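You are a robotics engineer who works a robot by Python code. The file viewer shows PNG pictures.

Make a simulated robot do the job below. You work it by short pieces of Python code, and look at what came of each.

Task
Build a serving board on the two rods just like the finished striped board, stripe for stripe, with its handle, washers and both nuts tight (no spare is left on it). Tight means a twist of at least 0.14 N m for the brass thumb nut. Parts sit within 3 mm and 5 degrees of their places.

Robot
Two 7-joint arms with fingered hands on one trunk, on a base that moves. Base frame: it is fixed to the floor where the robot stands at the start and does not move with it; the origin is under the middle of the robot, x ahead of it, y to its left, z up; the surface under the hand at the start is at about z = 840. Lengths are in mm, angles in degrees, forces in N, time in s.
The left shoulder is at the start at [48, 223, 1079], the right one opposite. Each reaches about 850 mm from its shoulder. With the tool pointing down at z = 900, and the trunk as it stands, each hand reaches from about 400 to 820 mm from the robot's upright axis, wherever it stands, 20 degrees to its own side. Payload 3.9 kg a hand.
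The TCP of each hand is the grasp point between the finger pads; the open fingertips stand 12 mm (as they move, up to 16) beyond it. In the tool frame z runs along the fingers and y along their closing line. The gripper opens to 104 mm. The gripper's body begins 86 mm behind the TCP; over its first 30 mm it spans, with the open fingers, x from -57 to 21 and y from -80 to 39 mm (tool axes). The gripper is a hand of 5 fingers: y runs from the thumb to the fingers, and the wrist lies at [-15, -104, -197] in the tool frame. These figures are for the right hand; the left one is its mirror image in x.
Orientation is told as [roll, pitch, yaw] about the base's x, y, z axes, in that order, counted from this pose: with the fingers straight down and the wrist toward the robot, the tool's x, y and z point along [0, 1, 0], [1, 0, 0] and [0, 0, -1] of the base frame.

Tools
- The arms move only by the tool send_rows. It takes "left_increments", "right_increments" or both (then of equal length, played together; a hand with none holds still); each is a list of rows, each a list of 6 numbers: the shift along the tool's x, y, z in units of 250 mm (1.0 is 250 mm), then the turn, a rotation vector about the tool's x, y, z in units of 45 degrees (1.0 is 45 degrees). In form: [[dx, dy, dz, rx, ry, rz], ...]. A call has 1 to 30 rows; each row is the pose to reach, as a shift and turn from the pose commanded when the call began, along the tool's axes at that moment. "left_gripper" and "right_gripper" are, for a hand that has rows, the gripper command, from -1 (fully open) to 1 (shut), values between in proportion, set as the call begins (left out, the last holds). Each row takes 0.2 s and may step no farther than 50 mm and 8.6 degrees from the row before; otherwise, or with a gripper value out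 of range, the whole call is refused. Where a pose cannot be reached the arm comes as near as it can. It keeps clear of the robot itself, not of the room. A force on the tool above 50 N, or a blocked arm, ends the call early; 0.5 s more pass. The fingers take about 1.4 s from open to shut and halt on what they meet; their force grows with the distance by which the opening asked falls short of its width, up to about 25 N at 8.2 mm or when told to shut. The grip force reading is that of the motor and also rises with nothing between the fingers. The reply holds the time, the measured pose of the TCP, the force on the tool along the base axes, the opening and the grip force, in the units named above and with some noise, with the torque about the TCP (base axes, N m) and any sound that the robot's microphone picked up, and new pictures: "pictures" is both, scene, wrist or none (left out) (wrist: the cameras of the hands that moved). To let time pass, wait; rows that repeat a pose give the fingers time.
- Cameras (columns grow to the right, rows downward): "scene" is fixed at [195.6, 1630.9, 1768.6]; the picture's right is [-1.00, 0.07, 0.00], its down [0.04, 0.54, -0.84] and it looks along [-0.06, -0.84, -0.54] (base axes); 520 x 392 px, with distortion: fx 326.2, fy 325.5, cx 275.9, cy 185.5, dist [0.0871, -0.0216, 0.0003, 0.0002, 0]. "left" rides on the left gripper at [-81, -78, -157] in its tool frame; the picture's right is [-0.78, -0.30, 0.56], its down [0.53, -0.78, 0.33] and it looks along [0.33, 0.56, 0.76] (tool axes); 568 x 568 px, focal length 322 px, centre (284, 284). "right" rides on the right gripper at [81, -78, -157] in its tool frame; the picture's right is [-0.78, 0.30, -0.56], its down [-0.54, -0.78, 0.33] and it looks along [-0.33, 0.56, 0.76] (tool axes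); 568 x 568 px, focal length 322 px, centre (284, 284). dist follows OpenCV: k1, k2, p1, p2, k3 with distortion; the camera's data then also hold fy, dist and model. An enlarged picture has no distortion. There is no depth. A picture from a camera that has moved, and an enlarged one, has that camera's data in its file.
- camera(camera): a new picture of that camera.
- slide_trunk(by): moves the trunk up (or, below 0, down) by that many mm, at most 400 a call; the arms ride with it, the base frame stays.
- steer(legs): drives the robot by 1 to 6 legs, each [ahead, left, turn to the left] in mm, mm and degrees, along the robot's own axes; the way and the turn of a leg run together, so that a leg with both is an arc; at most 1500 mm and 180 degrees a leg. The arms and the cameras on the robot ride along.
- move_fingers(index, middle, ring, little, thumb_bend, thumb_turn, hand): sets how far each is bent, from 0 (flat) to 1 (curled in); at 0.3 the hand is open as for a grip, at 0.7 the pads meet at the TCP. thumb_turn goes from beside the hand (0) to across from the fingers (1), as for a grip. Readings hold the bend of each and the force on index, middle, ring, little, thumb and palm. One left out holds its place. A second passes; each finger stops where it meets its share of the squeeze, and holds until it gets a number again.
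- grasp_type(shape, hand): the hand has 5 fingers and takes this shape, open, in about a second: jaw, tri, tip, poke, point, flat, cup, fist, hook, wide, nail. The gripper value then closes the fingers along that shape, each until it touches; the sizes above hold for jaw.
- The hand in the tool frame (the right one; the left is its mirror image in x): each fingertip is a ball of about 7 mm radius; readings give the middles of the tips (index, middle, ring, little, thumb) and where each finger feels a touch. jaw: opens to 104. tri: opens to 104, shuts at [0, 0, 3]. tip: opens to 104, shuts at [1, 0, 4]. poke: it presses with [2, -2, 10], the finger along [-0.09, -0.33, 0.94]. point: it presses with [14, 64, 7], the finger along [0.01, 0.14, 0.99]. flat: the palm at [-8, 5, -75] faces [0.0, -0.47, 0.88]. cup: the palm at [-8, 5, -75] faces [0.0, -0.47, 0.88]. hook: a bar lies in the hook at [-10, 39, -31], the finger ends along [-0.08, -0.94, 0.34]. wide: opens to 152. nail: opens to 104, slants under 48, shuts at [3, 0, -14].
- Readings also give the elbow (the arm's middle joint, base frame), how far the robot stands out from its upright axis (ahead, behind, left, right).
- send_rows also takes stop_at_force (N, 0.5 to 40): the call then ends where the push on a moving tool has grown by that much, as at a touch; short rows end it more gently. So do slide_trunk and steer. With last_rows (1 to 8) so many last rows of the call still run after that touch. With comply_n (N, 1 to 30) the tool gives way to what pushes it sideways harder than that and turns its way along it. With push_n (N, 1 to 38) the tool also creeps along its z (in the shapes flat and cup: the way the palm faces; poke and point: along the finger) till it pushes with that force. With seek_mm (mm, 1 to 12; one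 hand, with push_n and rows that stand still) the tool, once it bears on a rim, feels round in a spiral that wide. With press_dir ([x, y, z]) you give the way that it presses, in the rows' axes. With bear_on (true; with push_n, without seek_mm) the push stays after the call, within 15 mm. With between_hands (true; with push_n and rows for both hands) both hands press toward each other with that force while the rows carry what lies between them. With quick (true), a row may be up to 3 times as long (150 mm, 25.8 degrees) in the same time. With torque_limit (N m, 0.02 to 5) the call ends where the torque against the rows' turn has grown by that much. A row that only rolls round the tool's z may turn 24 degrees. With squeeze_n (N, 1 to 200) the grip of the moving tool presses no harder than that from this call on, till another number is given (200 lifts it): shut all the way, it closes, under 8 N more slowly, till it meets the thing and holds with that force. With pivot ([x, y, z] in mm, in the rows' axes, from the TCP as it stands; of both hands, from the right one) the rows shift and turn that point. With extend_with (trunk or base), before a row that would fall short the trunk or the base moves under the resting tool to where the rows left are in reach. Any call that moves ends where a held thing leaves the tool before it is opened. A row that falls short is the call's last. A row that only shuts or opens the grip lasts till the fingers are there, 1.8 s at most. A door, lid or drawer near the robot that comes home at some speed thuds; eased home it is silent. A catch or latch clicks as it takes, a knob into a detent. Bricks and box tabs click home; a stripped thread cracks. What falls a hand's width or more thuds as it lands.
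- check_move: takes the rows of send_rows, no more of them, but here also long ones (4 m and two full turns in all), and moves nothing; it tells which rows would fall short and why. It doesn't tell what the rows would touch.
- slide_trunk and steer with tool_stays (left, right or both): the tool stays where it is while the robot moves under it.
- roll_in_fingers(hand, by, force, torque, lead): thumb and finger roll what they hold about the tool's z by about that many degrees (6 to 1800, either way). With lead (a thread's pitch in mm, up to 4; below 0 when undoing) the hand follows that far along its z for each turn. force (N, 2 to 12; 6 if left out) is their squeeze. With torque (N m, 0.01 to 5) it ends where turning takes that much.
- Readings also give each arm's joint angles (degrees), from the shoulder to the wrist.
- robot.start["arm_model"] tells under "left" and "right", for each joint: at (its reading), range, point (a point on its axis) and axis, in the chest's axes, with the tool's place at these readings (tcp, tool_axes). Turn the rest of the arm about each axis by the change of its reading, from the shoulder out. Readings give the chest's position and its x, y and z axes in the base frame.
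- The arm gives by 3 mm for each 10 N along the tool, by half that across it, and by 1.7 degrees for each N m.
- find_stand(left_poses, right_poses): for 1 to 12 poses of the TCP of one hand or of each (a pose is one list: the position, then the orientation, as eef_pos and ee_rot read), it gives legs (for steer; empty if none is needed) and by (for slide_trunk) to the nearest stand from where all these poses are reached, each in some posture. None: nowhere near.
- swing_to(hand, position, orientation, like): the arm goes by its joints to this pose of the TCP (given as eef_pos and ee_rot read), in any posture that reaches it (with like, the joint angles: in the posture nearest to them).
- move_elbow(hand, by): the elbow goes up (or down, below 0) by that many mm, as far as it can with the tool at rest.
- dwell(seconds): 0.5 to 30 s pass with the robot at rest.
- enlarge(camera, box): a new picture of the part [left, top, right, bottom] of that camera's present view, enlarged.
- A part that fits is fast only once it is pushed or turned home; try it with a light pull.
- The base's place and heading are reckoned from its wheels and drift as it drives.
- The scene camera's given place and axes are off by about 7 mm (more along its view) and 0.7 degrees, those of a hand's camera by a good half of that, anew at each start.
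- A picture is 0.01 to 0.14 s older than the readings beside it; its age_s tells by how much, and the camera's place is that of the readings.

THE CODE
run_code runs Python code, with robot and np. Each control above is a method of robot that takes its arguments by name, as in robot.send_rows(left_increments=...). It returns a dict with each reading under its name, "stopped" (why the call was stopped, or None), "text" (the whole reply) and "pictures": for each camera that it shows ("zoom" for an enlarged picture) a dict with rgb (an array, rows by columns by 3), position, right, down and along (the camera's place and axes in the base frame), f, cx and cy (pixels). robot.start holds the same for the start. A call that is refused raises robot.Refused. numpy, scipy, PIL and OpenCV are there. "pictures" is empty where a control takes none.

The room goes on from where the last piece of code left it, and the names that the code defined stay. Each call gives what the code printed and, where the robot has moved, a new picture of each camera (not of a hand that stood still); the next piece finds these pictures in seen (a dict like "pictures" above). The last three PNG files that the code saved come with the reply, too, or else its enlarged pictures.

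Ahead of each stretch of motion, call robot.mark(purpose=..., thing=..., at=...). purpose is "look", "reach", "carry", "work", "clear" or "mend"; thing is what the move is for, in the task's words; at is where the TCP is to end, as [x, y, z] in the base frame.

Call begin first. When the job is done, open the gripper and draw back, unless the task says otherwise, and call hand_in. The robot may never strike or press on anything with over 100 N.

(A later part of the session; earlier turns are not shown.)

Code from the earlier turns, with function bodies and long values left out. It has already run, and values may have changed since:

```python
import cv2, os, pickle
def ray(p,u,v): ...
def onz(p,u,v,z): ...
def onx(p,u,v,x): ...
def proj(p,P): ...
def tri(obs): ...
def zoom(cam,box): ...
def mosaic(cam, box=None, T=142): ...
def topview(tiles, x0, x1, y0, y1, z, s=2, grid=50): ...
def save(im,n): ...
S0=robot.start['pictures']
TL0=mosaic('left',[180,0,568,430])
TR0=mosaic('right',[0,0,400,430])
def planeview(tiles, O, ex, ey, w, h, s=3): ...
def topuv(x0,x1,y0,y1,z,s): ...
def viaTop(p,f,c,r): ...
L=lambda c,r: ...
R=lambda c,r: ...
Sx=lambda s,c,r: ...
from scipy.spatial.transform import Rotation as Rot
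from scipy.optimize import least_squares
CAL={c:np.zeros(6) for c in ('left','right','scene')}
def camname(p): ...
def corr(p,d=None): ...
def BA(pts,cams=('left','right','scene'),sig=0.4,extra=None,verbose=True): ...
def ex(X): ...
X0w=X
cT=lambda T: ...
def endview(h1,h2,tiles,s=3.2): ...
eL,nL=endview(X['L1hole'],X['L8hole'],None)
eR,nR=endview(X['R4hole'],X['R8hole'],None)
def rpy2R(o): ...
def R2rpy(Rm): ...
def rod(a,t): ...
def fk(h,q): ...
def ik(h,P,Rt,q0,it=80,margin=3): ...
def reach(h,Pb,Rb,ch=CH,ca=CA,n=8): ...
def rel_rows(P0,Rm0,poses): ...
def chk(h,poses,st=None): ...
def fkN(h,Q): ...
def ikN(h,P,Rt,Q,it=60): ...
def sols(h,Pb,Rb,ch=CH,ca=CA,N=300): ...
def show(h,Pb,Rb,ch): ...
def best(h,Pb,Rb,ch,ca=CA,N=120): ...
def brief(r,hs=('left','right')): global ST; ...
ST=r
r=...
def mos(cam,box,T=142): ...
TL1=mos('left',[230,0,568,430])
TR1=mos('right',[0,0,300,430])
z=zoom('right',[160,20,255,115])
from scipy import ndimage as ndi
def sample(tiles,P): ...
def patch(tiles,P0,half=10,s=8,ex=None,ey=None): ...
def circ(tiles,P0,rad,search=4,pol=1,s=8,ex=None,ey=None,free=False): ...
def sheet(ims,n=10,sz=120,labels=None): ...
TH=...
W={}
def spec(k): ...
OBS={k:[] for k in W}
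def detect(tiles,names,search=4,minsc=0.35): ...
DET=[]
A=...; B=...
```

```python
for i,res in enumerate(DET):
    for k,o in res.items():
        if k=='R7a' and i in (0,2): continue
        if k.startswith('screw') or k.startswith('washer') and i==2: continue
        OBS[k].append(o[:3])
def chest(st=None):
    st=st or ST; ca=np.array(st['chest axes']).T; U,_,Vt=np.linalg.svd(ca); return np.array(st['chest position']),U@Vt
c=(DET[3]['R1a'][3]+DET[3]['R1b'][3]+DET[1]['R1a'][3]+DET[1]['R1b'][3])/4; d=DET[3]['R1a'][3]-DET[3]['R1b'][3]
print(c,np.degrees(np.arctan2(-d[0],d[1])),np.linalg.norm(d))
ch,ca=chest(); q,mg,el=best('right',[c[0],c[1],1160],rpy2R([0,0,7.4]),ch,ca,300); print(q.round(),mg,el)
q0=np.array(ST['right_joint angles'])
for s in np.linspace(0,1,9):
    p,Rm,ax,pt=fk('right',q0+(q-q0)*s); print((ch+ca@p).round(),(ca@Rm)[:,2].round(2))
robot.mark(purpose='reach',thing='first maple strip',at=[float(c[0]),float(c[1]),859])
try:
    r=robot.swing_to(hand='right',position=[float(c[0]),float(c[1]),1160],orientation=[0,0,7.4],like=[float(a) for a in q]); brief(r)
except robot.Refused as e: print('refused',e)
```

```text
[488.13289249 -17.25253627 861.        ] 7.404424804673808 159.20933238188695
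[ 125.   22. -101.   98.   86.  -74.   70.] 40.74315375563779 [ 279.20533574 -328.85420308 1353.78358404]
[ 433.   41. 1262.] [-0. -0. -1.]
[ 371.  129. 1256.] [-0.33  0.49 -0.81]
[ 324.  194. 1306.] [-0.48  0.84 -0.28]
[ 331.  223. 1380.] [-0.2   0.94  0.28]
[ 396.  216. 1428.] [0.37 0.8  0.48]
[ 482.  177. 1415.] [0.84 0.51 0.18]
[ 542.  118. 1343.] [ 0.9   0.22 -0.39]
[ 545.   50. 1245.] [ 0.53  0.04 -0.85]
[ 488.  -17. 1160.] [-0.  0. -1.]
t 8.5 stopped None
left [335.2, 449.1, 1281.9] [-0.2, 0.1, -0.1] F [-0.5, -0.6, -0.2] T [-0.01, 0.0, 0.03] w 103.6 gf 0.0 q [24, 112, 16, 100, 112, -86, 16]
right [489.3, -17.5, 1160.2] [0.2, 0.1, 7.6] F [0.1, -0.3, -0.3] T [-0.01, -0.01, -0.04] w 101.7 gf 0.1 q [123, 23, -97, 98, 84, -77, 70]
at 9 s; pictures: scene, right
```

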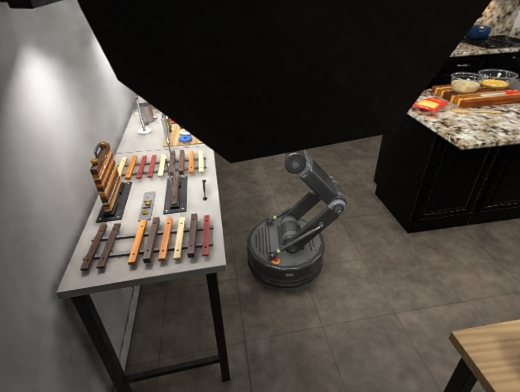

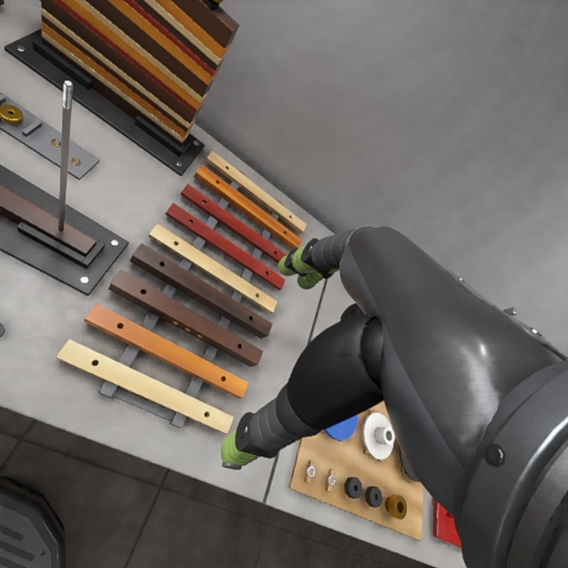

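```python
CMD={'right':(np.array([c[0],c[1],1160.]),rpy2R([0,0,7.4])),'left':(np.array([337.1,448.5,1282.]),rpy2R([0,0,0]))}
MOUNT={'left':[],'right':[]}
def campose(p):
    Rg=np.stack([p['right'],p['down'],p['along']],1);U,_,Vt=np.linalg.svd(Rg);return np.array(p['position']),U@Vt
def addmount(h,st,p):
    P=np.array(st[h+'_eef_pos']);Rm=rpy2R(st[h+'_ee_rot']);o,Rc=campose(p);MOUNT[h].append((Rm.T@(o-P),Rm.T@Rc))
def mount(h):
    L=MOUNT[h]+[(m[0]*[-1,1,1],np.diag([-1,1,1])@m[1]@np.diag([-1,1,1])) for m in MOUNT['left' if h=='right' else 'right']]*0
    return np.mean([m[0] for m in L],0),Rot.from_matrix([m[1] for m in L]).mean().as_matrix()
def toolpose(h,p=None):
    p=p or robot.camera(camera=h)['pictures'][h]
    o,Rc=campose(p);t,Rk=mount(h);Rm=Rc@Rk.T;return o-Rm@t,Rm
for h in ('left','right'):
    addmount(h,robot.start,S0[h]); addmount(h,ST,robot.camera(camera=h)['pictures'][h])
    print([m[0].round(1) for m in MOUNT[h]])
def gv(w): return float(np.clip(1-2*w/103,-1,1))
def smooth_path(P0,Rm0,wps,vmax=40,acc=14,blend=40,wmax=7):
    # wps: list of (P,R); rounded corners, eased speed; returns list of (P,R)
    Ps=[np.array(P0,float)]+[np.array(w[0],float) for w in wps];Rs=[Rm0]+[w[1] for w in wps]
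    seg=[max(np.linalg.norm(Ps[i+1]-Ps[i]),np.degrees(Rot.from_matrix(Rs[i].T@Rs[i+1]).magnitude())*vmax/wmax,1e-6) for i in range(len(wps))]
    S=np.r_[0,np.cumsum(seg)];Pa=np.array(Ps)
    lin=lambda s:np.array([np.interp(s,S,Pa[:,k]) for k in range(3)])
    from scipy.spatial.transform import Slerp
    sl=Slerp(S,Rot.from_matrix(Rs))
    def pos(s):
        for i in range(1,len(S)-1):
            b=min(blend,seg[i-1]/2,seg[i]/2)
            if abs(s-S[i])<b:
                t=(s-S[i]+b)/(2*b);return (1-t)**2*lin(S[i]-b)+2*t*(1-t)*Pa[i]+t*t*lin(S[i]+b)
        return lin(s)
    n=1
    while True:
        st=np.array([min(vmax,acc*(i+0.6),acc*(n-i-0.4)) for i in range(n)])
        if st.sum()>=S[-1]:break
        n+=1
    ss=np.minimum(np.cumsum(st)*S[-1]/st.sum(),S[-1])
    return [(pos(s),sl(s).as_matrix()) for s in ss]
LOG=[]
def send(h,poses,grip=None,quiet=False,**kw):
    global ST
    P0,Rm0=CMD[h]
    a={h+'_increments':rel_rows(P0,Rm0,poses)}
    if grip is not None:a[h+'_gripper']=float(grip)
    r=robot.send_rows(**a,**kw);ST=r
    p=robot.camera(camera=h)['pictures'][h]
    if r['stopped'] is None and not any(k in kw for k in ('push_n','comply_n')): CMD[h]=(np.array(poses[-1][0],float),poses[-1][1])
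    else: CMD[h]=toolpose(h,p)
    if r['stopped'] is None: addmount(h,r,p)
    LOG.append((h,CMD[h],toolpose(h,p),r))
    if not quiet:
        brief(r,[h]);tp=toolpose(h,p);print('   tool',tp[0].round(2),R2rpy(tp[1]).round(2),'cmd',CMD[h][0].round(2),R2rpy(CMD[h][1]).round(2))
        ex_=[l for l in r['text'].split('\n') if not l.startswith(('left_','right_','time','trunk travel','robot x','stands out','chest'))]
        if ex_:print('   ',ex_)
    return r
def go(h,wps,grip=None,vmax=40,acc=14,blend=40,check=True,**kw):
    poses=smooth_path(*CMD[h],wps,vmax,acc,blend)
    assert len(poses)<=30,len(poses)
    if check:
        t=robot.check_move(**{h+'_increments':rel_rows(*CMD[h],poses)})['text']
        if 'every row is in reach' not in t: print(t); raise RuntimeError('reach')
    return send(h,poses,grip,**kw)
TR2=mos('right',[0,30,330,450])
res,ims,lab=detect(TR2,[k for k in W if k[0]!='L']);save(sheet(ims,14,110,lab),'a.png');DET.append(res)
c=(res['R1a'][3]+res['R1b'][3])/2;d=res['R1a'][3]-res['R1b'][3];print(c,np.degrees(np.arctan2(-d[0],d[1])),np.linalg.norm(d))
r=go('right',[([c[0],c[1],900],rpy2R([0,0,7.4]))],grip=gv(38));print(r['right_fingertips'])
```

```text
[array([ -80.8,  -79.4, -156.6]), array([ -81.4,  -77.8, -157.2])]
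[array([  82.3,  -79. , -159. ]), array([  83.8,  -78.4, -158.3])]
[488.65094315 -16.60560723 861.        ] 7.395640685514525 158.87789649642377
t 10.9 stopped None
right [490.8, -15.5, 899.3] [0.2, 0.1, 7.6] F [0.0, 0.8, 0.7] T [-0.04, 0.02, 0.02] w 39.1 gf 0.0 q [99, 20, -114, 104, 50, -63, 93]
   tool [489.85 -16.33 898.89] [0.17 0.12 7.56] cmd [488.65 -16.61 900.  ] [0.  0.  7.4]
    ["right joints allow a turn about the tool's z of: [120.0, -40.0]"]
[[8.7, 26.4, 3.4], [-7.5, 25.6, 3.8], [-25.0, -6.9, -54.3], [-35.7, -7.6, -62.1], [-0.7, -27.5, 2.8]]
at 11 s; pictures: scene, right, a.png
```

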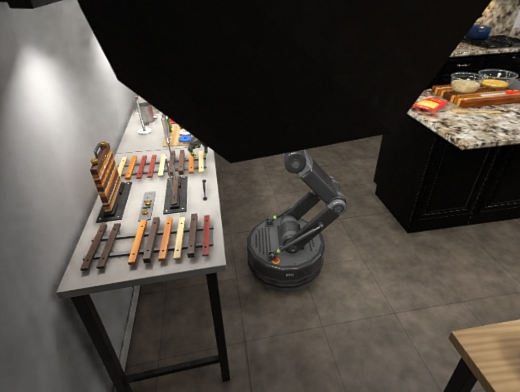

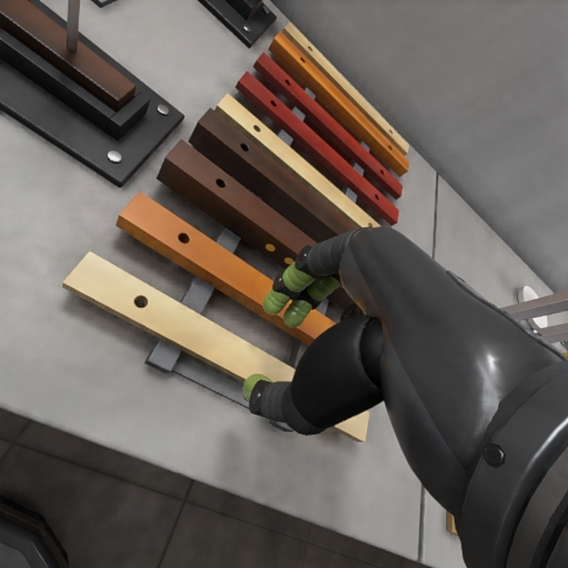

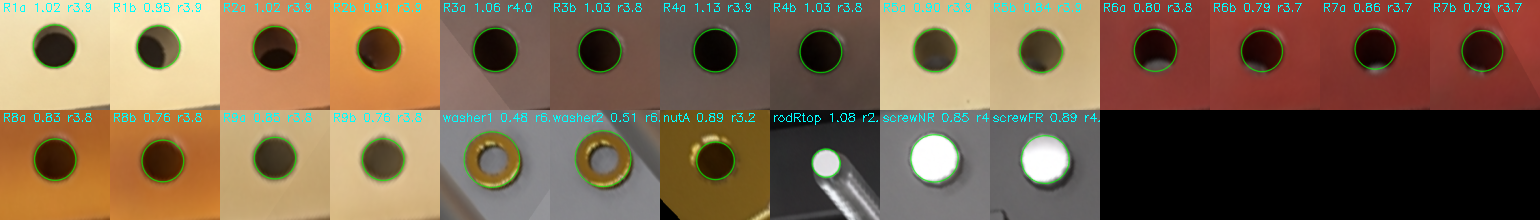

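```python
for k,o in DET[-1].items():
    if not k.startswith('screw'): OBS[k].append(o[:3])
TR3=mos('right',[50,20,420,450])
res,ims,lab=detect(TR3,[k for k in W if k[0]=='R'],minsc=0.6);save(sheet(ims,14,110,lab),'a.png');DET.append(res)
for k,o in res.items(): OBS[k].append(o[:3])
def BA2(OBS,W,cams=('left','right'),extra=None,sig=0.15,vs=(0.3,0.03),verbose=True):
    names=[k for k in OBS if len(OBS[k])>=2]; views={}
    for k in names:
        for p,u,v in OBS[k]: views.setdefault(id(p),(p,[],[]));views[id(p)][1].append(names.index(k));views[id(p)][2].append((u,v))
    V=list(views.values());nc=6*len(cams);nv=6*len(V)
    pri=np.array([2.5]*3+[.25]*3);vp=np.array([vs[0]]*3+[vs[1]]*3)
    def res(x,parts=False):
        D={c:x[6*i:6*i+6] for i,c in enumerate(cams)};dv=x[nc:nc+nv].reshape(-1,6);X=x[nc+nv:].reshape(-1,3)
        out=[D[c]/pri for c in cams]+[(dv/vp).ravel()];pp=[]
        for (p,idx,uv),d in zip(V,dv):
            q=corr(p,D.get(p['cam'],CAL[p['cam']])+d);P=X[idx];dist=np.linalg.norm(P-q['position'],axis=1)[:,None]
            e=(proj(q,P)-uv)/q['f']*dist;pp.append(e);out.append(e.ravel()/sig)
        if extra: out.append(extra(dict(zip(names,X))))
        return (pp,dv) if parts else np.concatenate(out)
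    x0=np.concatenate([CAL[c] for c in cams]+[np.zeros(nv)]+[W[k] for k in names])
    s=least_squares(res,x0,loss='soft_l1',f_scale=2,max_nfev=30)
    D={c:s.x[6*i:6*i+6] for i,c in enumerate(cams)};X=dict(zip(names,s.x[nc+nv:].reshape(-1,3)))
    if verbose:
        pp,dv=res(s.x,True);cov=np.linalg.inv(s.jac.T@s.jac)
        for i,c in enumerate(cams):print(c,D[c].round(2),'sd',np.sqrt(np.diag(cov))[6*i:6*i+6].round(2))
        for v,e,d in zip(V,pp,dv):print('  ',v[0]['cam'],v[0]['position'].round(),len(e),'rms',np.sqrt((e**2).mean()).round(2),d.round(2))
    return D,X
def ex2(X):
    o=[];z=[]
    for k in TH:
        if k+'a' in X and k+'b' in X:o.append((np.linalg.norm(X[k+'a']-X[k+'b'])-160)/0.15)
        for s in 'ab':
            if k+s in X:z.append(X[k+s][2]-TH[k])
    z=np.array(z);o+=list((z-z.mean())/0.2)
    return np.array(o)
D,X=BA2(OBS,W,extra=ex2);CAL.update(D);W.update(X)
for k in X:print(k,X[k].round(1),end='; ')
def tipview(h,box=None):
    p=robot.camera(camera=h)['pictures'][h];p['cam']=h;P,Rm=toolpose(h,p)
    tips=[P+Rm@np.array(t) for t in ST[h+'_fingertips']]
    uv=proj(corr(p),np.array([tips[0],tips[4]])).mean(0)
    z=zoom(h,box or [uv[0]-70,uv[1]-70,uv[0]+70,uv[1]+70]);z['cam']=h;q=corr(z);im=z['rgb'].copy()
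    for i in (0,1,4):
        d=tips[i]-q['position'];d/=np.linalg.norm(d);a=np.cross(d,[0,0,1]);a/=np.linalg.norm(a);b=np.cross(d,a)
        an=np.linspace(0,2*np.pi,40)[:,None];cv2.polylines(im,[((proj(q,tips[i]+7*(np.cos(an)*a+np.sin(an)*b))-.5)*16).astype(np.int32)],True,(255,0,0),1,cv2.LINE_AA,4)
    return im
save(tipview('right'),'b.png')
```

```text
left [ 0.79  1.02  3.08 -0.09  0.1   0.02] sd [1.76 1.76 2.02 0.1  0.07 0.12]
right [ 2.91 -0.06 -2.05  0.08 -0.1   0.16] sd [1.93 1.6  1.95 0.09 0.07 0.13]
   left [ 258.  368. 1339.] 21 rms 0.03 [-0.14  0.3  -0.06 -0.03  0.01 -0.02]
   left [ 257.  368. 1439.] 24 rms 0.03 [ 0.15 -0.28  0.1   0.03 -0.01  0.02]
   right [ 356.  126. 1320.] 23 rms 0.09 [0.08 0.38 0.43 0.03 0.02 0.04]
   right [ 356.  125. 1419.] 23 rms 0.07 [-0.41 -0.1  -0.03 -0.03  0.03 -0.01]
   right [ 401.   55. 1319.] 22 rms 0.05 [ 0.44  0.36 -0.27 -0.03 -0.02 -0.03]
   right [ 401.   55. 1058.] 13 rms 0.03 [-0.06 -1.19 -0.1   0.03 -0.03  0.  ]
L1a [398.4 517.7 858.9]; L2a [450.3 522.2 873.9]; L3a [502.2 526.6 858.9]; L4a [554.  531.1 864.9]; L4b [540.3 690.6 864.9]; L5a [605.8 535.5 873.9]; L5b [592.2 695.  873.9]; L6a [657.7 540.  864.9]; L7a [761.4 548.8 860.9]; L8a [813.2 553.3 860.9]; R1a [476.4  61.3 858.9]; R1b [497.6 -97.4 858.9]; R2a [528.   68.1 864.9]; R2b [549.1 -90.5 864.9]; R3a [579.5  75.  875.9]; R3b [600.7 -83.6 875.9]; R4a [631.   81.9 873.9]; R4b [652.2 -76.7 873.9]; R5a [682.6  88.8 858.9]; R5b [703.8 -69.8 858.9]; R6a [734.2  95.7 858.9]; R6b [755.3 -62.9 858.9]; R7a [785.8 102.6 858.8]; R7b [806.9 -56.  858.9]; R8a [837.4 109.5 864.8]; R8b [858.4 -49.1 864.9]; R9a [889.  116.4 858.8]; R9b [910.  -42.2 858.9]; washer1 [691.5 273.3 845.4]; washer2 [696.2 309.6 845.3]; nutA [680.8 363.8 857.2]; nutB [675.9 432.5 858.5]; eyeL [428.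  328.6 844.2]; eyeR [450.7 170.2 843.2]; rodRtop [ 582.2  201.5 1104.3]; rodLtop [ 560.2  360.2 1104.2];
at 11 s; pictures: a.png, b.png
```

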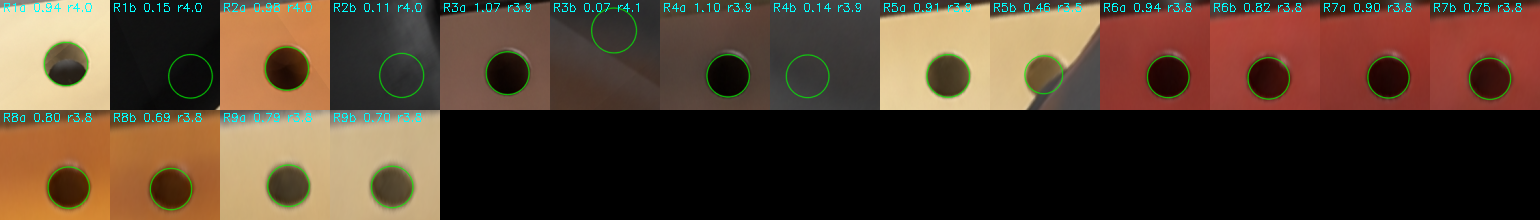

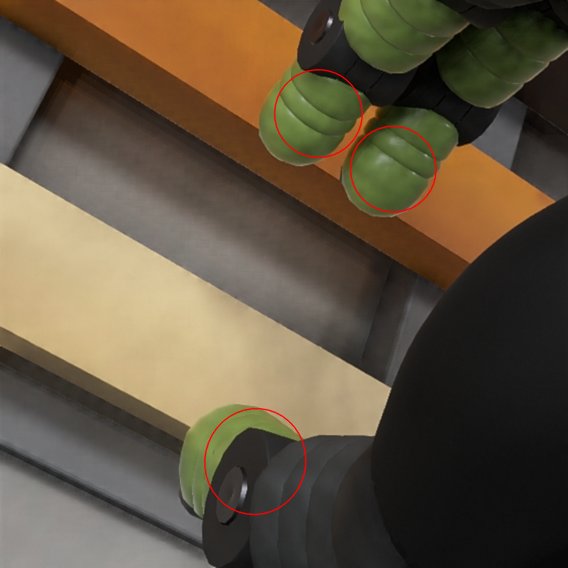

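```python
p=TR3[0];P,Rm=toolpose('right',p)
a=DET[-1]['R1a'][3].copy();print('hole a seen at nominal z',a)
W['R1a'][2]
res,_,_=detect(TR3,['R1a','R6a','R6b','R8a','R8b']);a=res['R1a'][3]
d=res['R6a'][3]-res['R6b'][3];yaw=np.degrees(np.arctan2(-d[0],d[1]));print(a,yaw)
Rt=rpy2R([0,0,yaw]);cen=a-80*Rt[:,0]
FO=np.array([1.5,-1.5,4.5]) # the middle between the tip balls, tool frame
tgt=cen-[0,0,4.5]-Rt@FO
dR=Rt@Rm.T;Pc=CMD['right'][0]+(tgt-P);Rc=dR@CMD['right'][1];print(tgt,Pc,R2rpy(Rc))
robot.mark(purpose='reach',thing='first maple strip',at=Pc.round(1).tolist())
r=go('right',[(Pc+[0,0,18],Rc),(Pc,Rc)],vmax=20,acc=8)
r=send('right',[(Pc,Rc)],grip=1,squeeze_n=15);print(r['right_fingertips'],r['right_finger forces'])
save(tipview('right'),'b.png')
```

```text
hole a seen at nominal z [475.14142294  60.09213936 861.        ]
[475.5081201   60.30701878 858.8947535 ] 7.6735819748252005
[487.87732105 -20.26284449 858.8947535 ] [486.67372823 -20.53987763 860.00146315] [-0.165758   -0.11981971  7.50983938]
t 12.4 stopped None
right [486.6, -20.1, 867.5] [-0.4, -1.2, 7.2] F [-2.2, -1.4, 10.5] T [-0.02, -0.46, -0.11] w 39.4 gf 0.0 q [95, 20, -117, 104, 44, -62, 96]
   tool [488.8  -19.3  866.49] [-0.32 -1.16  7.38] cmd [486.67 -20.54 860.  ] [-0.17 -0.12  7.51]
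    ["right joints allow a turn about the tool's z of: [120.0, -40.0]"]
t 13.8 stopped None
right [486.6, -20.2, 859.5] [-0.3, -0.1, 7.5] F [-0.7, -0.5, -0.8] T [0.0, -0.02, -0.03] w 20.0 gf 15.2 q [95, 20, -117, 103, 45, -62, 96]
   tool [488.29 -20.43 860.11] [-0.23 -0.12  7.38] cmd [486.67 -20.54 860.  ] [-0.17 -0.12  7.51]
    ["right joints allow a turn about the tool's z of: [120.0, -40.0]"]
[[9.0, 17.3, 3.8], [-8.7, 16.6, 4.3], [-25.0, -7.3, -55.7], [-35.8, -7.5, -63.7], [-0.4, -18.0, 3.0]] [3.1, 3.5, 0.0, 0.1, 6.6, 0.0]
at 14 s; pictures: scene, right, b.png
```

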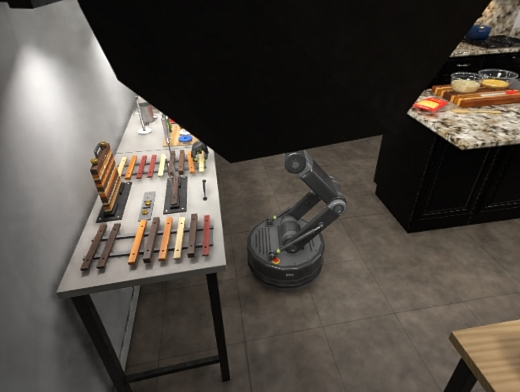

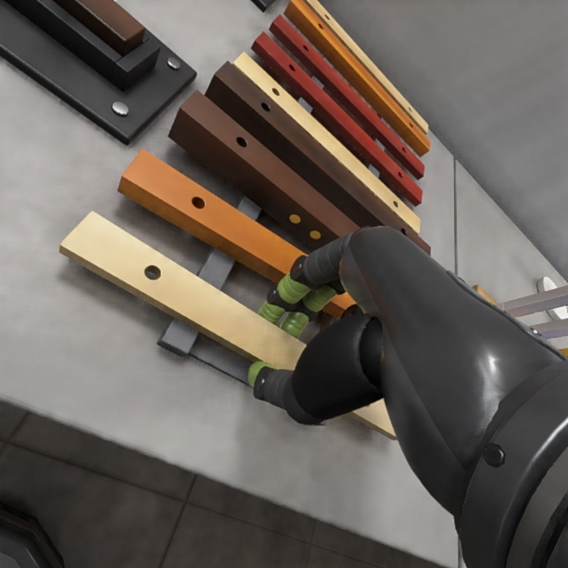

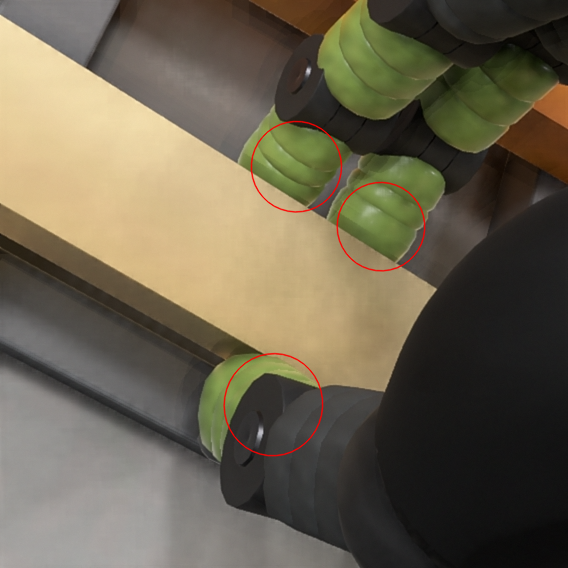

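```python
TR4=mos('right',[50,20,420,450])
res,ims,lab=detect(TR4,['R1a','R2a','R3a','R4a','R5a','R6a','R6b','R7a','R7b'],minsc=0.6)
for k,o in res.items():print(k,(o[3]-W[k]).round(2))
P,Rm=toolpose('right',TR4[0])
def totool(p,P,Rm):
    q=dict(corr(p));q['position']=Rm.T@(q['position']-P)
    for k in('right','down','along'):q[k]=Rm.T@q[k]
    return q
TT=[totool(t,P,Rm) for t in TR4]
def sideview(TT,x,y0=-70,y1=80,z0=-70,z1=25,s=6):
    im=planeview(TT,[x,y0,z0],np.array([0,1.,0]),np.array([0,0,1.]),y1-y0,z1-z0,s).copy()
    for y in range(y0,y1,10):
        cv2.line(im,((y-y0)*s,0),((y-y0)*s,im.shape[0]),(0,120,120),1);cv2.putText(im,str(y),((y-y0)*s+2,12),0,0.4,(0,255,255),1)
    for z in range(z0,z1,10):
        cv2.line(im,(0,(z-z0)*s),(im.shape[1],(z-z0)*s),(0,120,120),1);cv2.putText(im,str(z),(2,(z-z0)*s-2),0,0.4,(0,255,255),1)
    return im
P3,Rm3=toolpose('right',TR3[0]);TT3=[totool(t,P3,Rm3) for t in TR3]
save(np.vstack([sideview(TT,17),sideview(TT3,17)]),'a.png')
save(np.vstack([sideview(TT,10),sideview(TT3,10)]),'b.png')
z=zoom('scene',[165,135,215,185]);save(cv2.resize(z['rgb'],None,fx=2,fy=2,interpolation=cv2.INTER_CUBIC),'c.png')
print([m[0].round(1) for m in MOUNT['right']])
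```

```text
R1a [ 0.3  -0.83  0.  ]
R2a [-1.05 -0.07  0.  ]
R3a [ 1.51 -0.62  0.  ]
R4a [ 1.58 -0.68  0.  ]
R5a [ 1.6  -0.66  0.  ]
R6a [ 1.63 -0.75  0.  ]
R6b [ 1.04 -0.68  0.  ]
R7a [ 1.67 -0.75  0.  ]
R7b [ 0.98 -0.77  0.  ]
[array([  82.3,  -79. , -159. ]), array([  83.8,  -78.4, -158.3]), array([  82.2,  -80.1, -158. ]), array([  82.8,  -76.3, -157.2]), array([  82.2,  -76.2, -159. ])]
at 14 s; pictures: a.png, b.png, c.png
```

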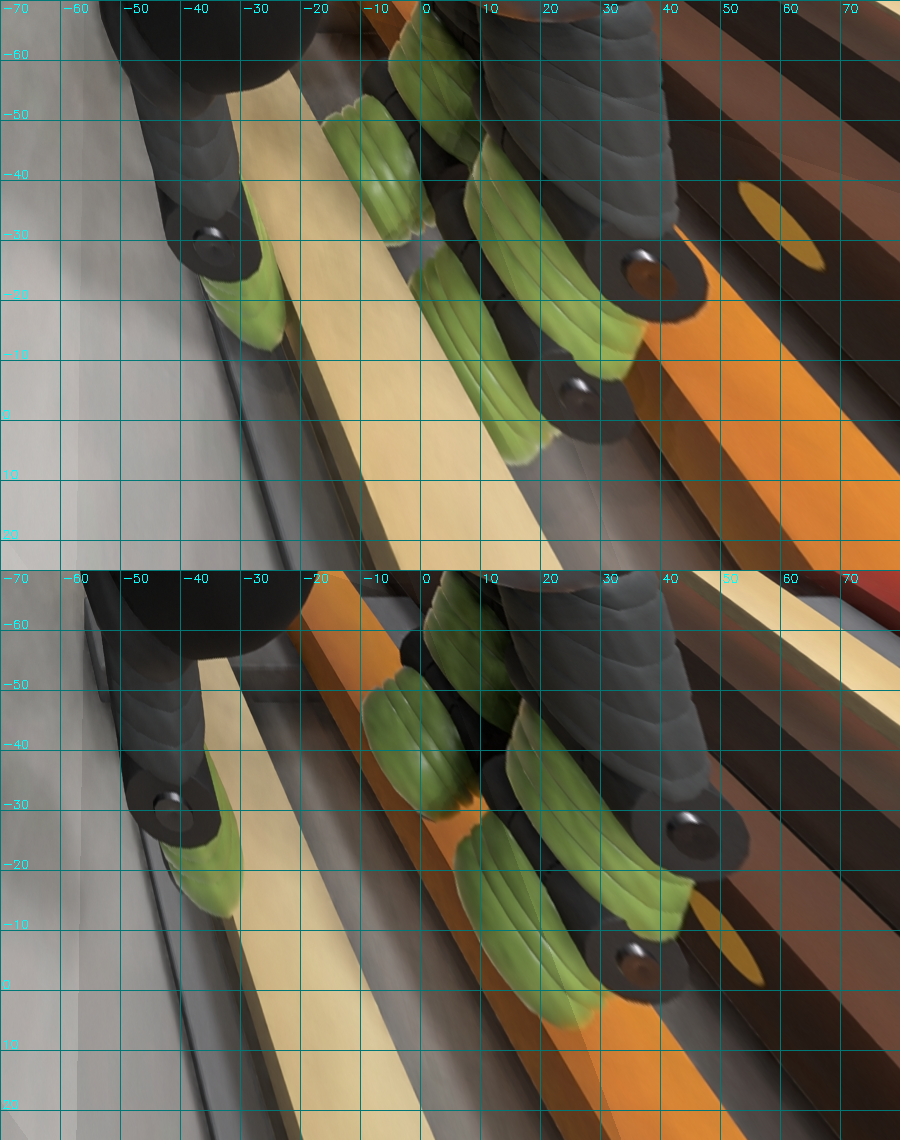

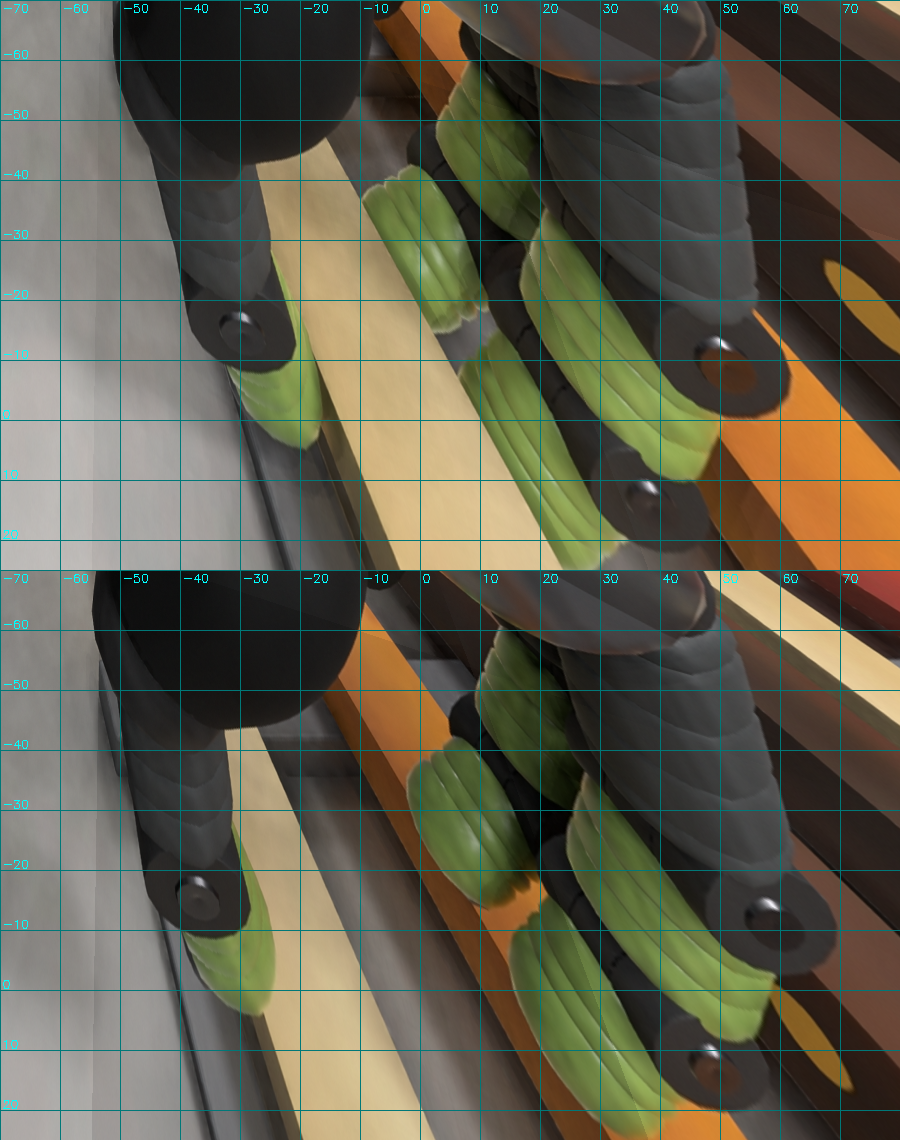

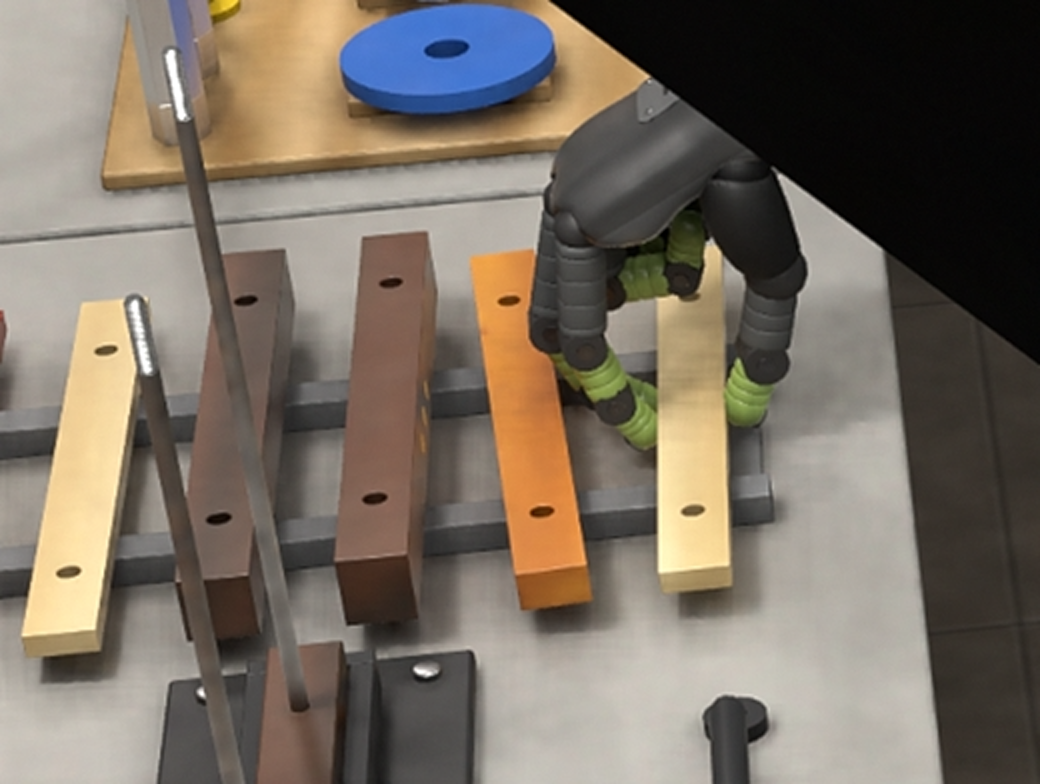

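```python
z=zoom('scene',[165,125,230,190]);z['cam']='scene'
# local alignment of the scene view on the held strip's hole
hole=W['R1a']+[-1.2,-0.1,0]
Pq,sc,im=circ([corr(z)],hole,4,6,1);print(Pq-hole,sc)
zz=corr(z);zz['position']=zz['position']-(Pq-hole)
Pt=np.array([486.7,-19.8,860.1]);Rt_=rpy2R([-0.2,-0.1,7.4])
q=dict(zz);q['position']=Rt_.T@(q['position']-Pt)
for k in('right','down','along'):q[k]=Rt_.T@q[k]
ims=[]
for x in (0,9):
    im=sideview([q],x,-70,80,-90,25,6)
    for t in ([9.0, 17.3, 3.8],[-0.4,-18,3]):cv2.circle(im,(int((t[1]+70)*6),int((t[2]+90)*6)),42,(255,0,0),1)
    ims.append(im)
save(np.hstack(ims),'a.png')
```

```text
[ 0.82329954 -3.2618187   0.        ] 0.5346380938385523
at 14 s; pictures: a.png
```

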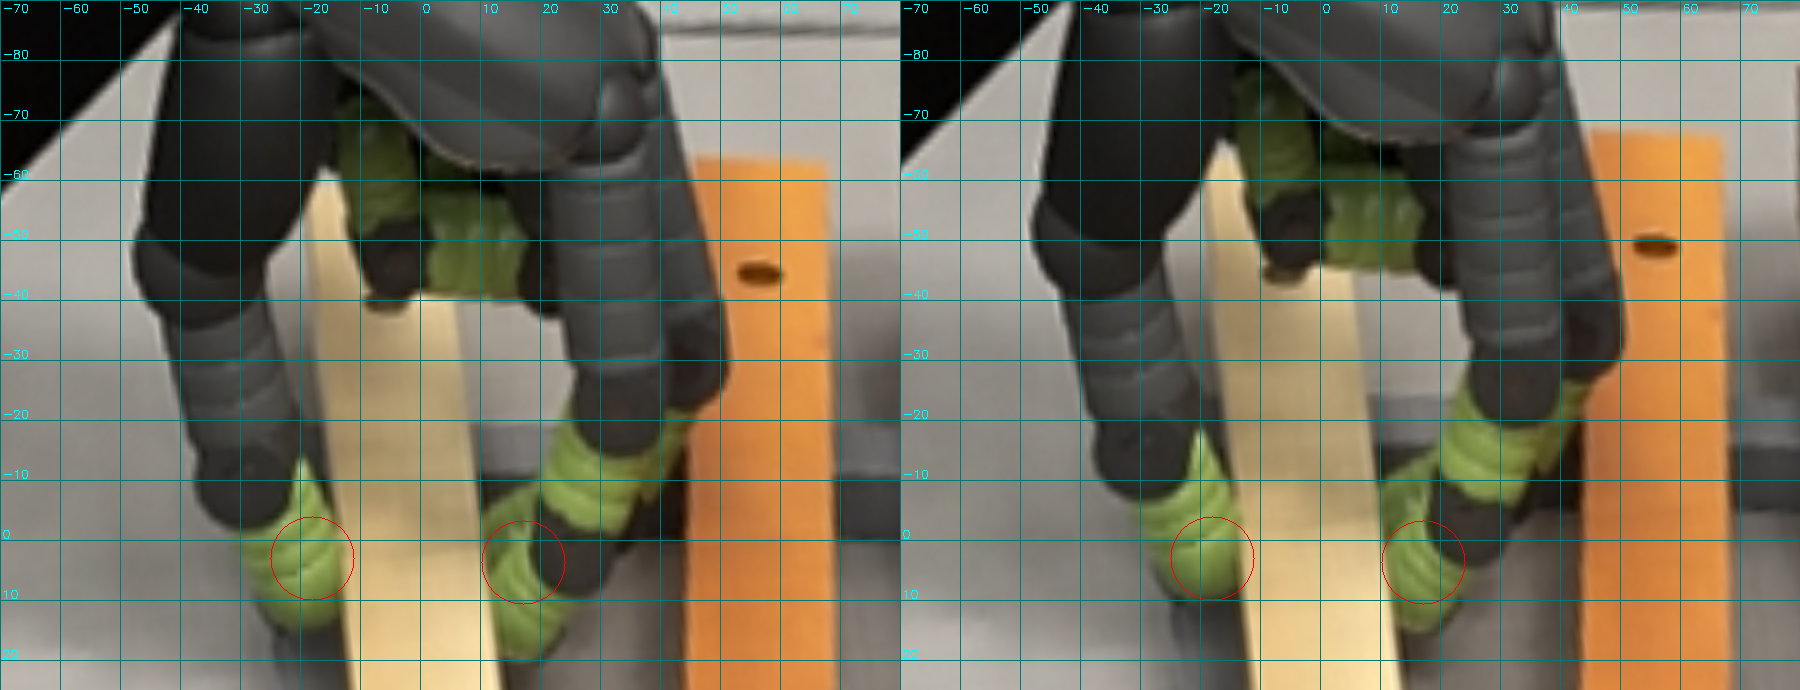

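```python
robot.mark(purpose='carry',thing='first maple strip',at=[571,281,1150])
P0,Rc=CMD['right']
r=go('right',[(P0+[0,0,70],Rc),([427,-2,1150],rpy2R([0,0,-0.1]))],vmax=38,acc=10)
print(r['right_finger forces'])
```

```text
t 16.7 stopped None
right [426.8, -2.9, 1150.2] [0.0, 0.4, -0.1] F [0.4, 0.1, 0.1] T [-0.04, -0.03, 0.01] w 18.9 gf 15.2 q [125, 21, -96, 109, 85, -85, 88]
   tool [ 426.1    -2.24 1149.35] [-0.02  0.3   0.  ] cmd [ 427.   -2. 1150.] [ 0.   0.  -0.1]
    ["right joints allow a turn about the tool's z of: [120.0, -180.0]"]
[6.4, 8.0, 0.0, 0.1, 14.3, 0.1]
at 17 s; pictures: scene, right
```

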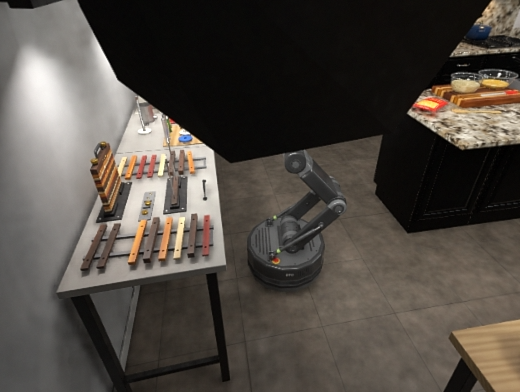

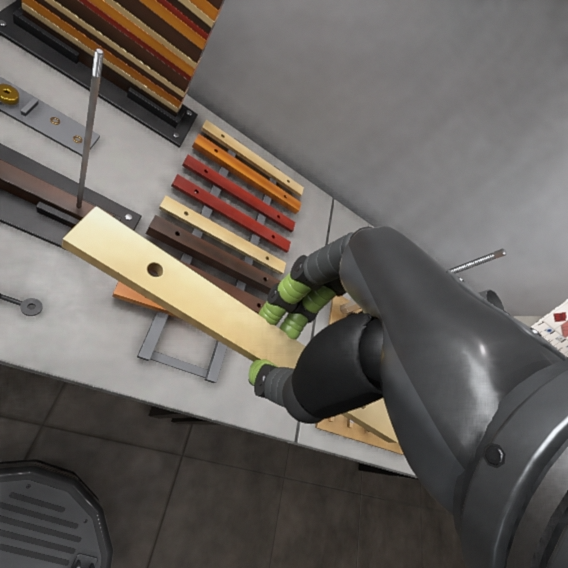

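```python
NOM={'right':np.array([82.5,-78.3,-158.2]),'left':np.array([-81.,-78.3,-157.])}
_m={h:mount(h) for h in NOM}
RK={'right':_m['right'][1],'left':_m['left'][1]}
print(RK['right'].T.round(4),RK['left'].T.round(4))
Mx=np.diag([-1,1,1.]); RK['right']=Rot.from_matrix([RK['right'],Mx@RK['left']@Mx]).mean([len(MOUNT['right']),2]).as_matrix(); RK['left']=Mx@RK['right']@Mx
def mount(h): return NOM[h],RK[h]
def intool(tiles):
    h=tiles[0]['cam'];P,Rm=toolpose(h,tiles[0]);return [totool(t,P,Rm) for t in tiles]
def profiles(tiles,P,Tn,Rmm,n=41):
    # colour profiles across the edges through P (tangent Tn), +-Rmm; returns offsets(mm), weights, normals
    o=tiles[0]['position'];d=P-o;d/=np.linalg.norm(d,axis=1)[:,None]
    N=np.cross(Tn,d);N/=np.linalg.norm(N,axis=1)[:,None]
    s=np.linspace(-Rmm,Rmm,n);Q=P[:,None]+s[None,:,None]*N[:,None]
    best=np.full(len(P),-1.);prof=np.zeros((len(P),n,3))
    for t in tiles:
        uv=proj(t,Q)-.5;h,w=t['rgb'].shape[:2]
        m=np.minimum(np.minimum(uv[...,0],w-1-uv[...,0]),np.minimum(uv[...,1],h-1-uv[...,1])).min(1)
        sel=(m>0)&(m>best)
        if not sel.any():continue
        if 'blur' not in t:t['blur']=np.sqrt(cv2.GaussianBlur(t['rgb'].astype(np.float32),(0,0),1.0)+4)
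        acc=0
        for k in (-.6,-.3,0,.3,.6):
            u2=(proj(t,Q[sel]+k*Tn[sel][:,None])-.5).astype(np.float32);acc=acc+cv2.remap(t['blur'],u2[...,0],u2[...,1],cv2.INTER_LINEAR,borderMode=cv2.BORDER_REPLICATE)
        prof[sel]=acc/5;best[sel]=m[sel]
    g=np.linalg.norm(np.gradient(prof,s,axis=1),axis=2);gw=g*np.exp(-0.5*(s/(Rmm*0.8))**2);gw[:,:2]=0;gw[:,-2:]=0
    k=np.clip(gw.argmax(1),1,n-2);i=np.arange(len(P));a,b,c=g[i,k-1],g[i,k],g[i,k+1]
    den=a-2*b+c;off=s[k]+np.clip(np.where(np.abs(den)>1e-9,0.5*(a-c)/np.where(np.abs(den)>1e-9,den,1),0),-1,1)*(s[1]-s[0])
    ok=(best>0)&(b>0.7)&(b>=a)&(b>=c)
    return off,ok,N,b
HANDPOLY=np.array([[254,312],[272,280],[297,252],[325,234],[365,220],[400,226],[568,330],[568,568],[455,568],[452,500],[420,470],[398,432],[386,398],[355,412],[322,428],[296,424],[280,408],[250,398],[243,376],[250,355],[270,357],[292,362],[300,342],[280,338]],np.float32)
def visible(h,Pt,grow=2):
    # Pt in the tool frame; hidden by the own hand?
    t,Rk=mount(h);c=(Pt-t)@Rk;uv=284+321.9*c[:,:2]/c[:,2:]
    if h=='left':uv[:,0]=568-uv[:,0]
    return np.array([cv2.pointPolygonTest(HANDPOLY,(float(u),float(v)),True)<-grow for u,v in uv])
def strip_model(t,sg,Wd=24.,Ln=240.,rh=4.):
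    # strip frame like the tool frame: x along, y away, z down; origin in the middle of the top face. sg=+1 right hand, -1 left
    P=[];T=[];G=[]
    def line(a,b,g,step=2.5):
        a=np.array(a,float);b=np.array(b,float);n=max(int(np.linalg.norm(b-a)/step),2)
        for s in (np.arange(n)+.5)/n:P.append(a+(b-a)*s);T.append((b-a)/np.linalg.norm(b-a));G.append(g)
    l=Ln/2;w=Wd/2
    line([-l+2,-w,0],[l-2,-w,0],0);line([-l+2,w,0],[l-2,w,0],1);line([-l+2,-w,t],[l-2,-w,t],2)
    line([sg*l,-w+1.5,0],[sg*l,w-1.5,0],3,1.5);line([-sg*l,-w+1.5,0],[-sg*l,w-1.5,0],4,1.5);line([sg*l,-w,1.5],[sg*l,-w,t-1.5],5,1.5)
    for x in (80,-80):
        for a in np.linspace(0,2*np.pi,28,endpoint=False):P.append(np.array([x+rh*np.cos(a),rh*np.sin(a),0]));T.append(np.array([-np.sin(a),np.cos(a),0]));G.append(6)
    return np.array(P),np.array(T),np.array(G)
def fit_edges(tiles,model,x0,vis,prior,Rs=(3,2,1.2,0.8,0.8)):
    Pm,Tm,G=model;x=np.array(x0,float)
    tf=lambda x,P:P@Rot.from_rotvec(np.radians(x[3:])).as_matrix().T+x[:3]
    for Rmm in Rs:
        P=tf(x,Pm);T=tf(np.r_[0,0,0,x[3:]],Tm);v=vis(P)
        off,ok,N,b=profiles(tiles,P,T,Rmm);ok&=v
        Q=P+off[:,None]*N;o=tiles[0]['position'];n=np.cross(T,Q-o);n/=np.linalg.norm(n,axis=1)[:,None]
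        f=lambda y:np.r_[((tf(y,Pm[ok])-o)*n[ok]).sum(1)/0.1,(y-x0)/prior]
        s=least_squares(f,x,loss='cauchy',f_scale=max(1,Rmm*2));x=s.x
    e=s.fun[:ok.sum()]*0.1;cov=np.linalg.inv(s.jac.T@s.jac)
    return x,dict(e=e,G=G[ok],Q=Q[ok],P=tf(x,Pm)[v],sd=np.sqrt(np.diag(cov)),n=int(v.sum()))
def stitch(tiles,box,s=3):
    t=tiles[0];q=dict(t);q.update(f=321.9*s,cx=(284-box[0])*s,cy=(284-box[1])*s)
    U,V=np.meshgrid(np.arange((box[2]-box[0])*s)+.5,np.arange((box[3]-box[1])*s)+.5)
    P=q['position']+100*(q['along']+((U-q['cx'])/q['f'])[...,None]*q['right']+((V-q['cy'])/q['f'])[...,None]*q['down'])
    q['rgb']=sample(tiles,P).copy();q.pop('blur',None);return q
def dots(q,P,col,r=1):
    for u,v in proj(q,np.atleast_2d(P))-.5:cv2.circle(q['rgb'],(int(u*16),int(v*16)),int(r*16),col,-1,cv2.LINE_AA,4)
def mbox(h,b): return b if h=='right' else [568-b[2],b[1],568-b[0],b[3]]
def tilesat(h,boxes):
    out=[]
    for b in boxes:
        z=zoom(h,mbox(h,b));z['cam']=h;out.append(z)
    return out
SB=[[40,170,182,312],[90,210,232,352],[160,240,302,382],[310,350,452,492],[30,220,172,362]]
def inhand(h,t,g,x0=None,pic=None,tiles=None):
    tiles=tiles or tilesat(h,SB);TT=intool(tiles);sg=1 if h=='right' else -1
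    if x0 is None:
        x0=np.array([0,-1,3.5-(t-g),0,0,0.])
        P,sc,_=circ(TT,x0[:3]+[sg*80,0,0],4,7,1,ex=np.array([1.,0,0]),ey=np.array([0,1.,0]));x0[0]=P[0]-sg*80;x0[5]=sg*np.degrees((P[1]-x0[1])/80)*0.6;x0[1]+=0.4*(P[1]-x0[1])
    x,inf=fit_edges(TT,strip_model(t,sg),x0,lambda P:visible(h,P),np.array([5,3,3,4,3,3.]))
    print('in hand',x.round(2),'sd',inf['sd'].round(2),'inl',int((abs(inf['e'])<0.2).sum()),'/',inf['n'],'med',[(int(k),int((inf['G']==k).sum()),round(float(np.median(inf['e'][inf['G']==k])),2)) for k in np.unique(inf['G'])])
    if pic:
        q=stitch(TT,mbox(h,[40,180,430,480]));dots(q,inf['P'],(0,0,255),1.5);dots(q,inf['Q'],(0,255,0),1);save(q['rgb'],pic)
    return x
xh=inhand('right',9,4.5,pic='a.png')
x4=inhand('right',9,4.5,tiles=TR4)
```

```text
[[-0.7757  0.2957 -0.5575]
 [-0.535  -0.7766  0.3326]
 [-0.3346  0.5563  0.7606]] [[-0.777  -0.2949  0.5562]
 [ 0.5335 -0.7775  0.3331]
 [ 0.3342  0.5555  0.7614]]
in hand [ 1.52 -0.31  3.9   0.84  2.04  0.87] sd [0.03 0.12 0.29 0.11 0.18 0.07] inl 186 / 205 med [(0, 59, 0.0), (1, 34, -0.01), (2, 56, 0.02), (3, 13, -0.05), (5, 4, -0.01), (6, 22, -0.02)]
in hand [ 1.58 -0.86  2.28  0.63  0.35  0.02] sd [0.05 0.12 0.29 0.12 0.19 0.08] inl 185 / 202 med [(0, 56, 0.0), (1, 36, -0.01), (2, 55, 0.0), (3, 14, -0.03), (5, 3, -0.14), (6, 22, -0.07)]
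at 17 s; pictures: a.png
```

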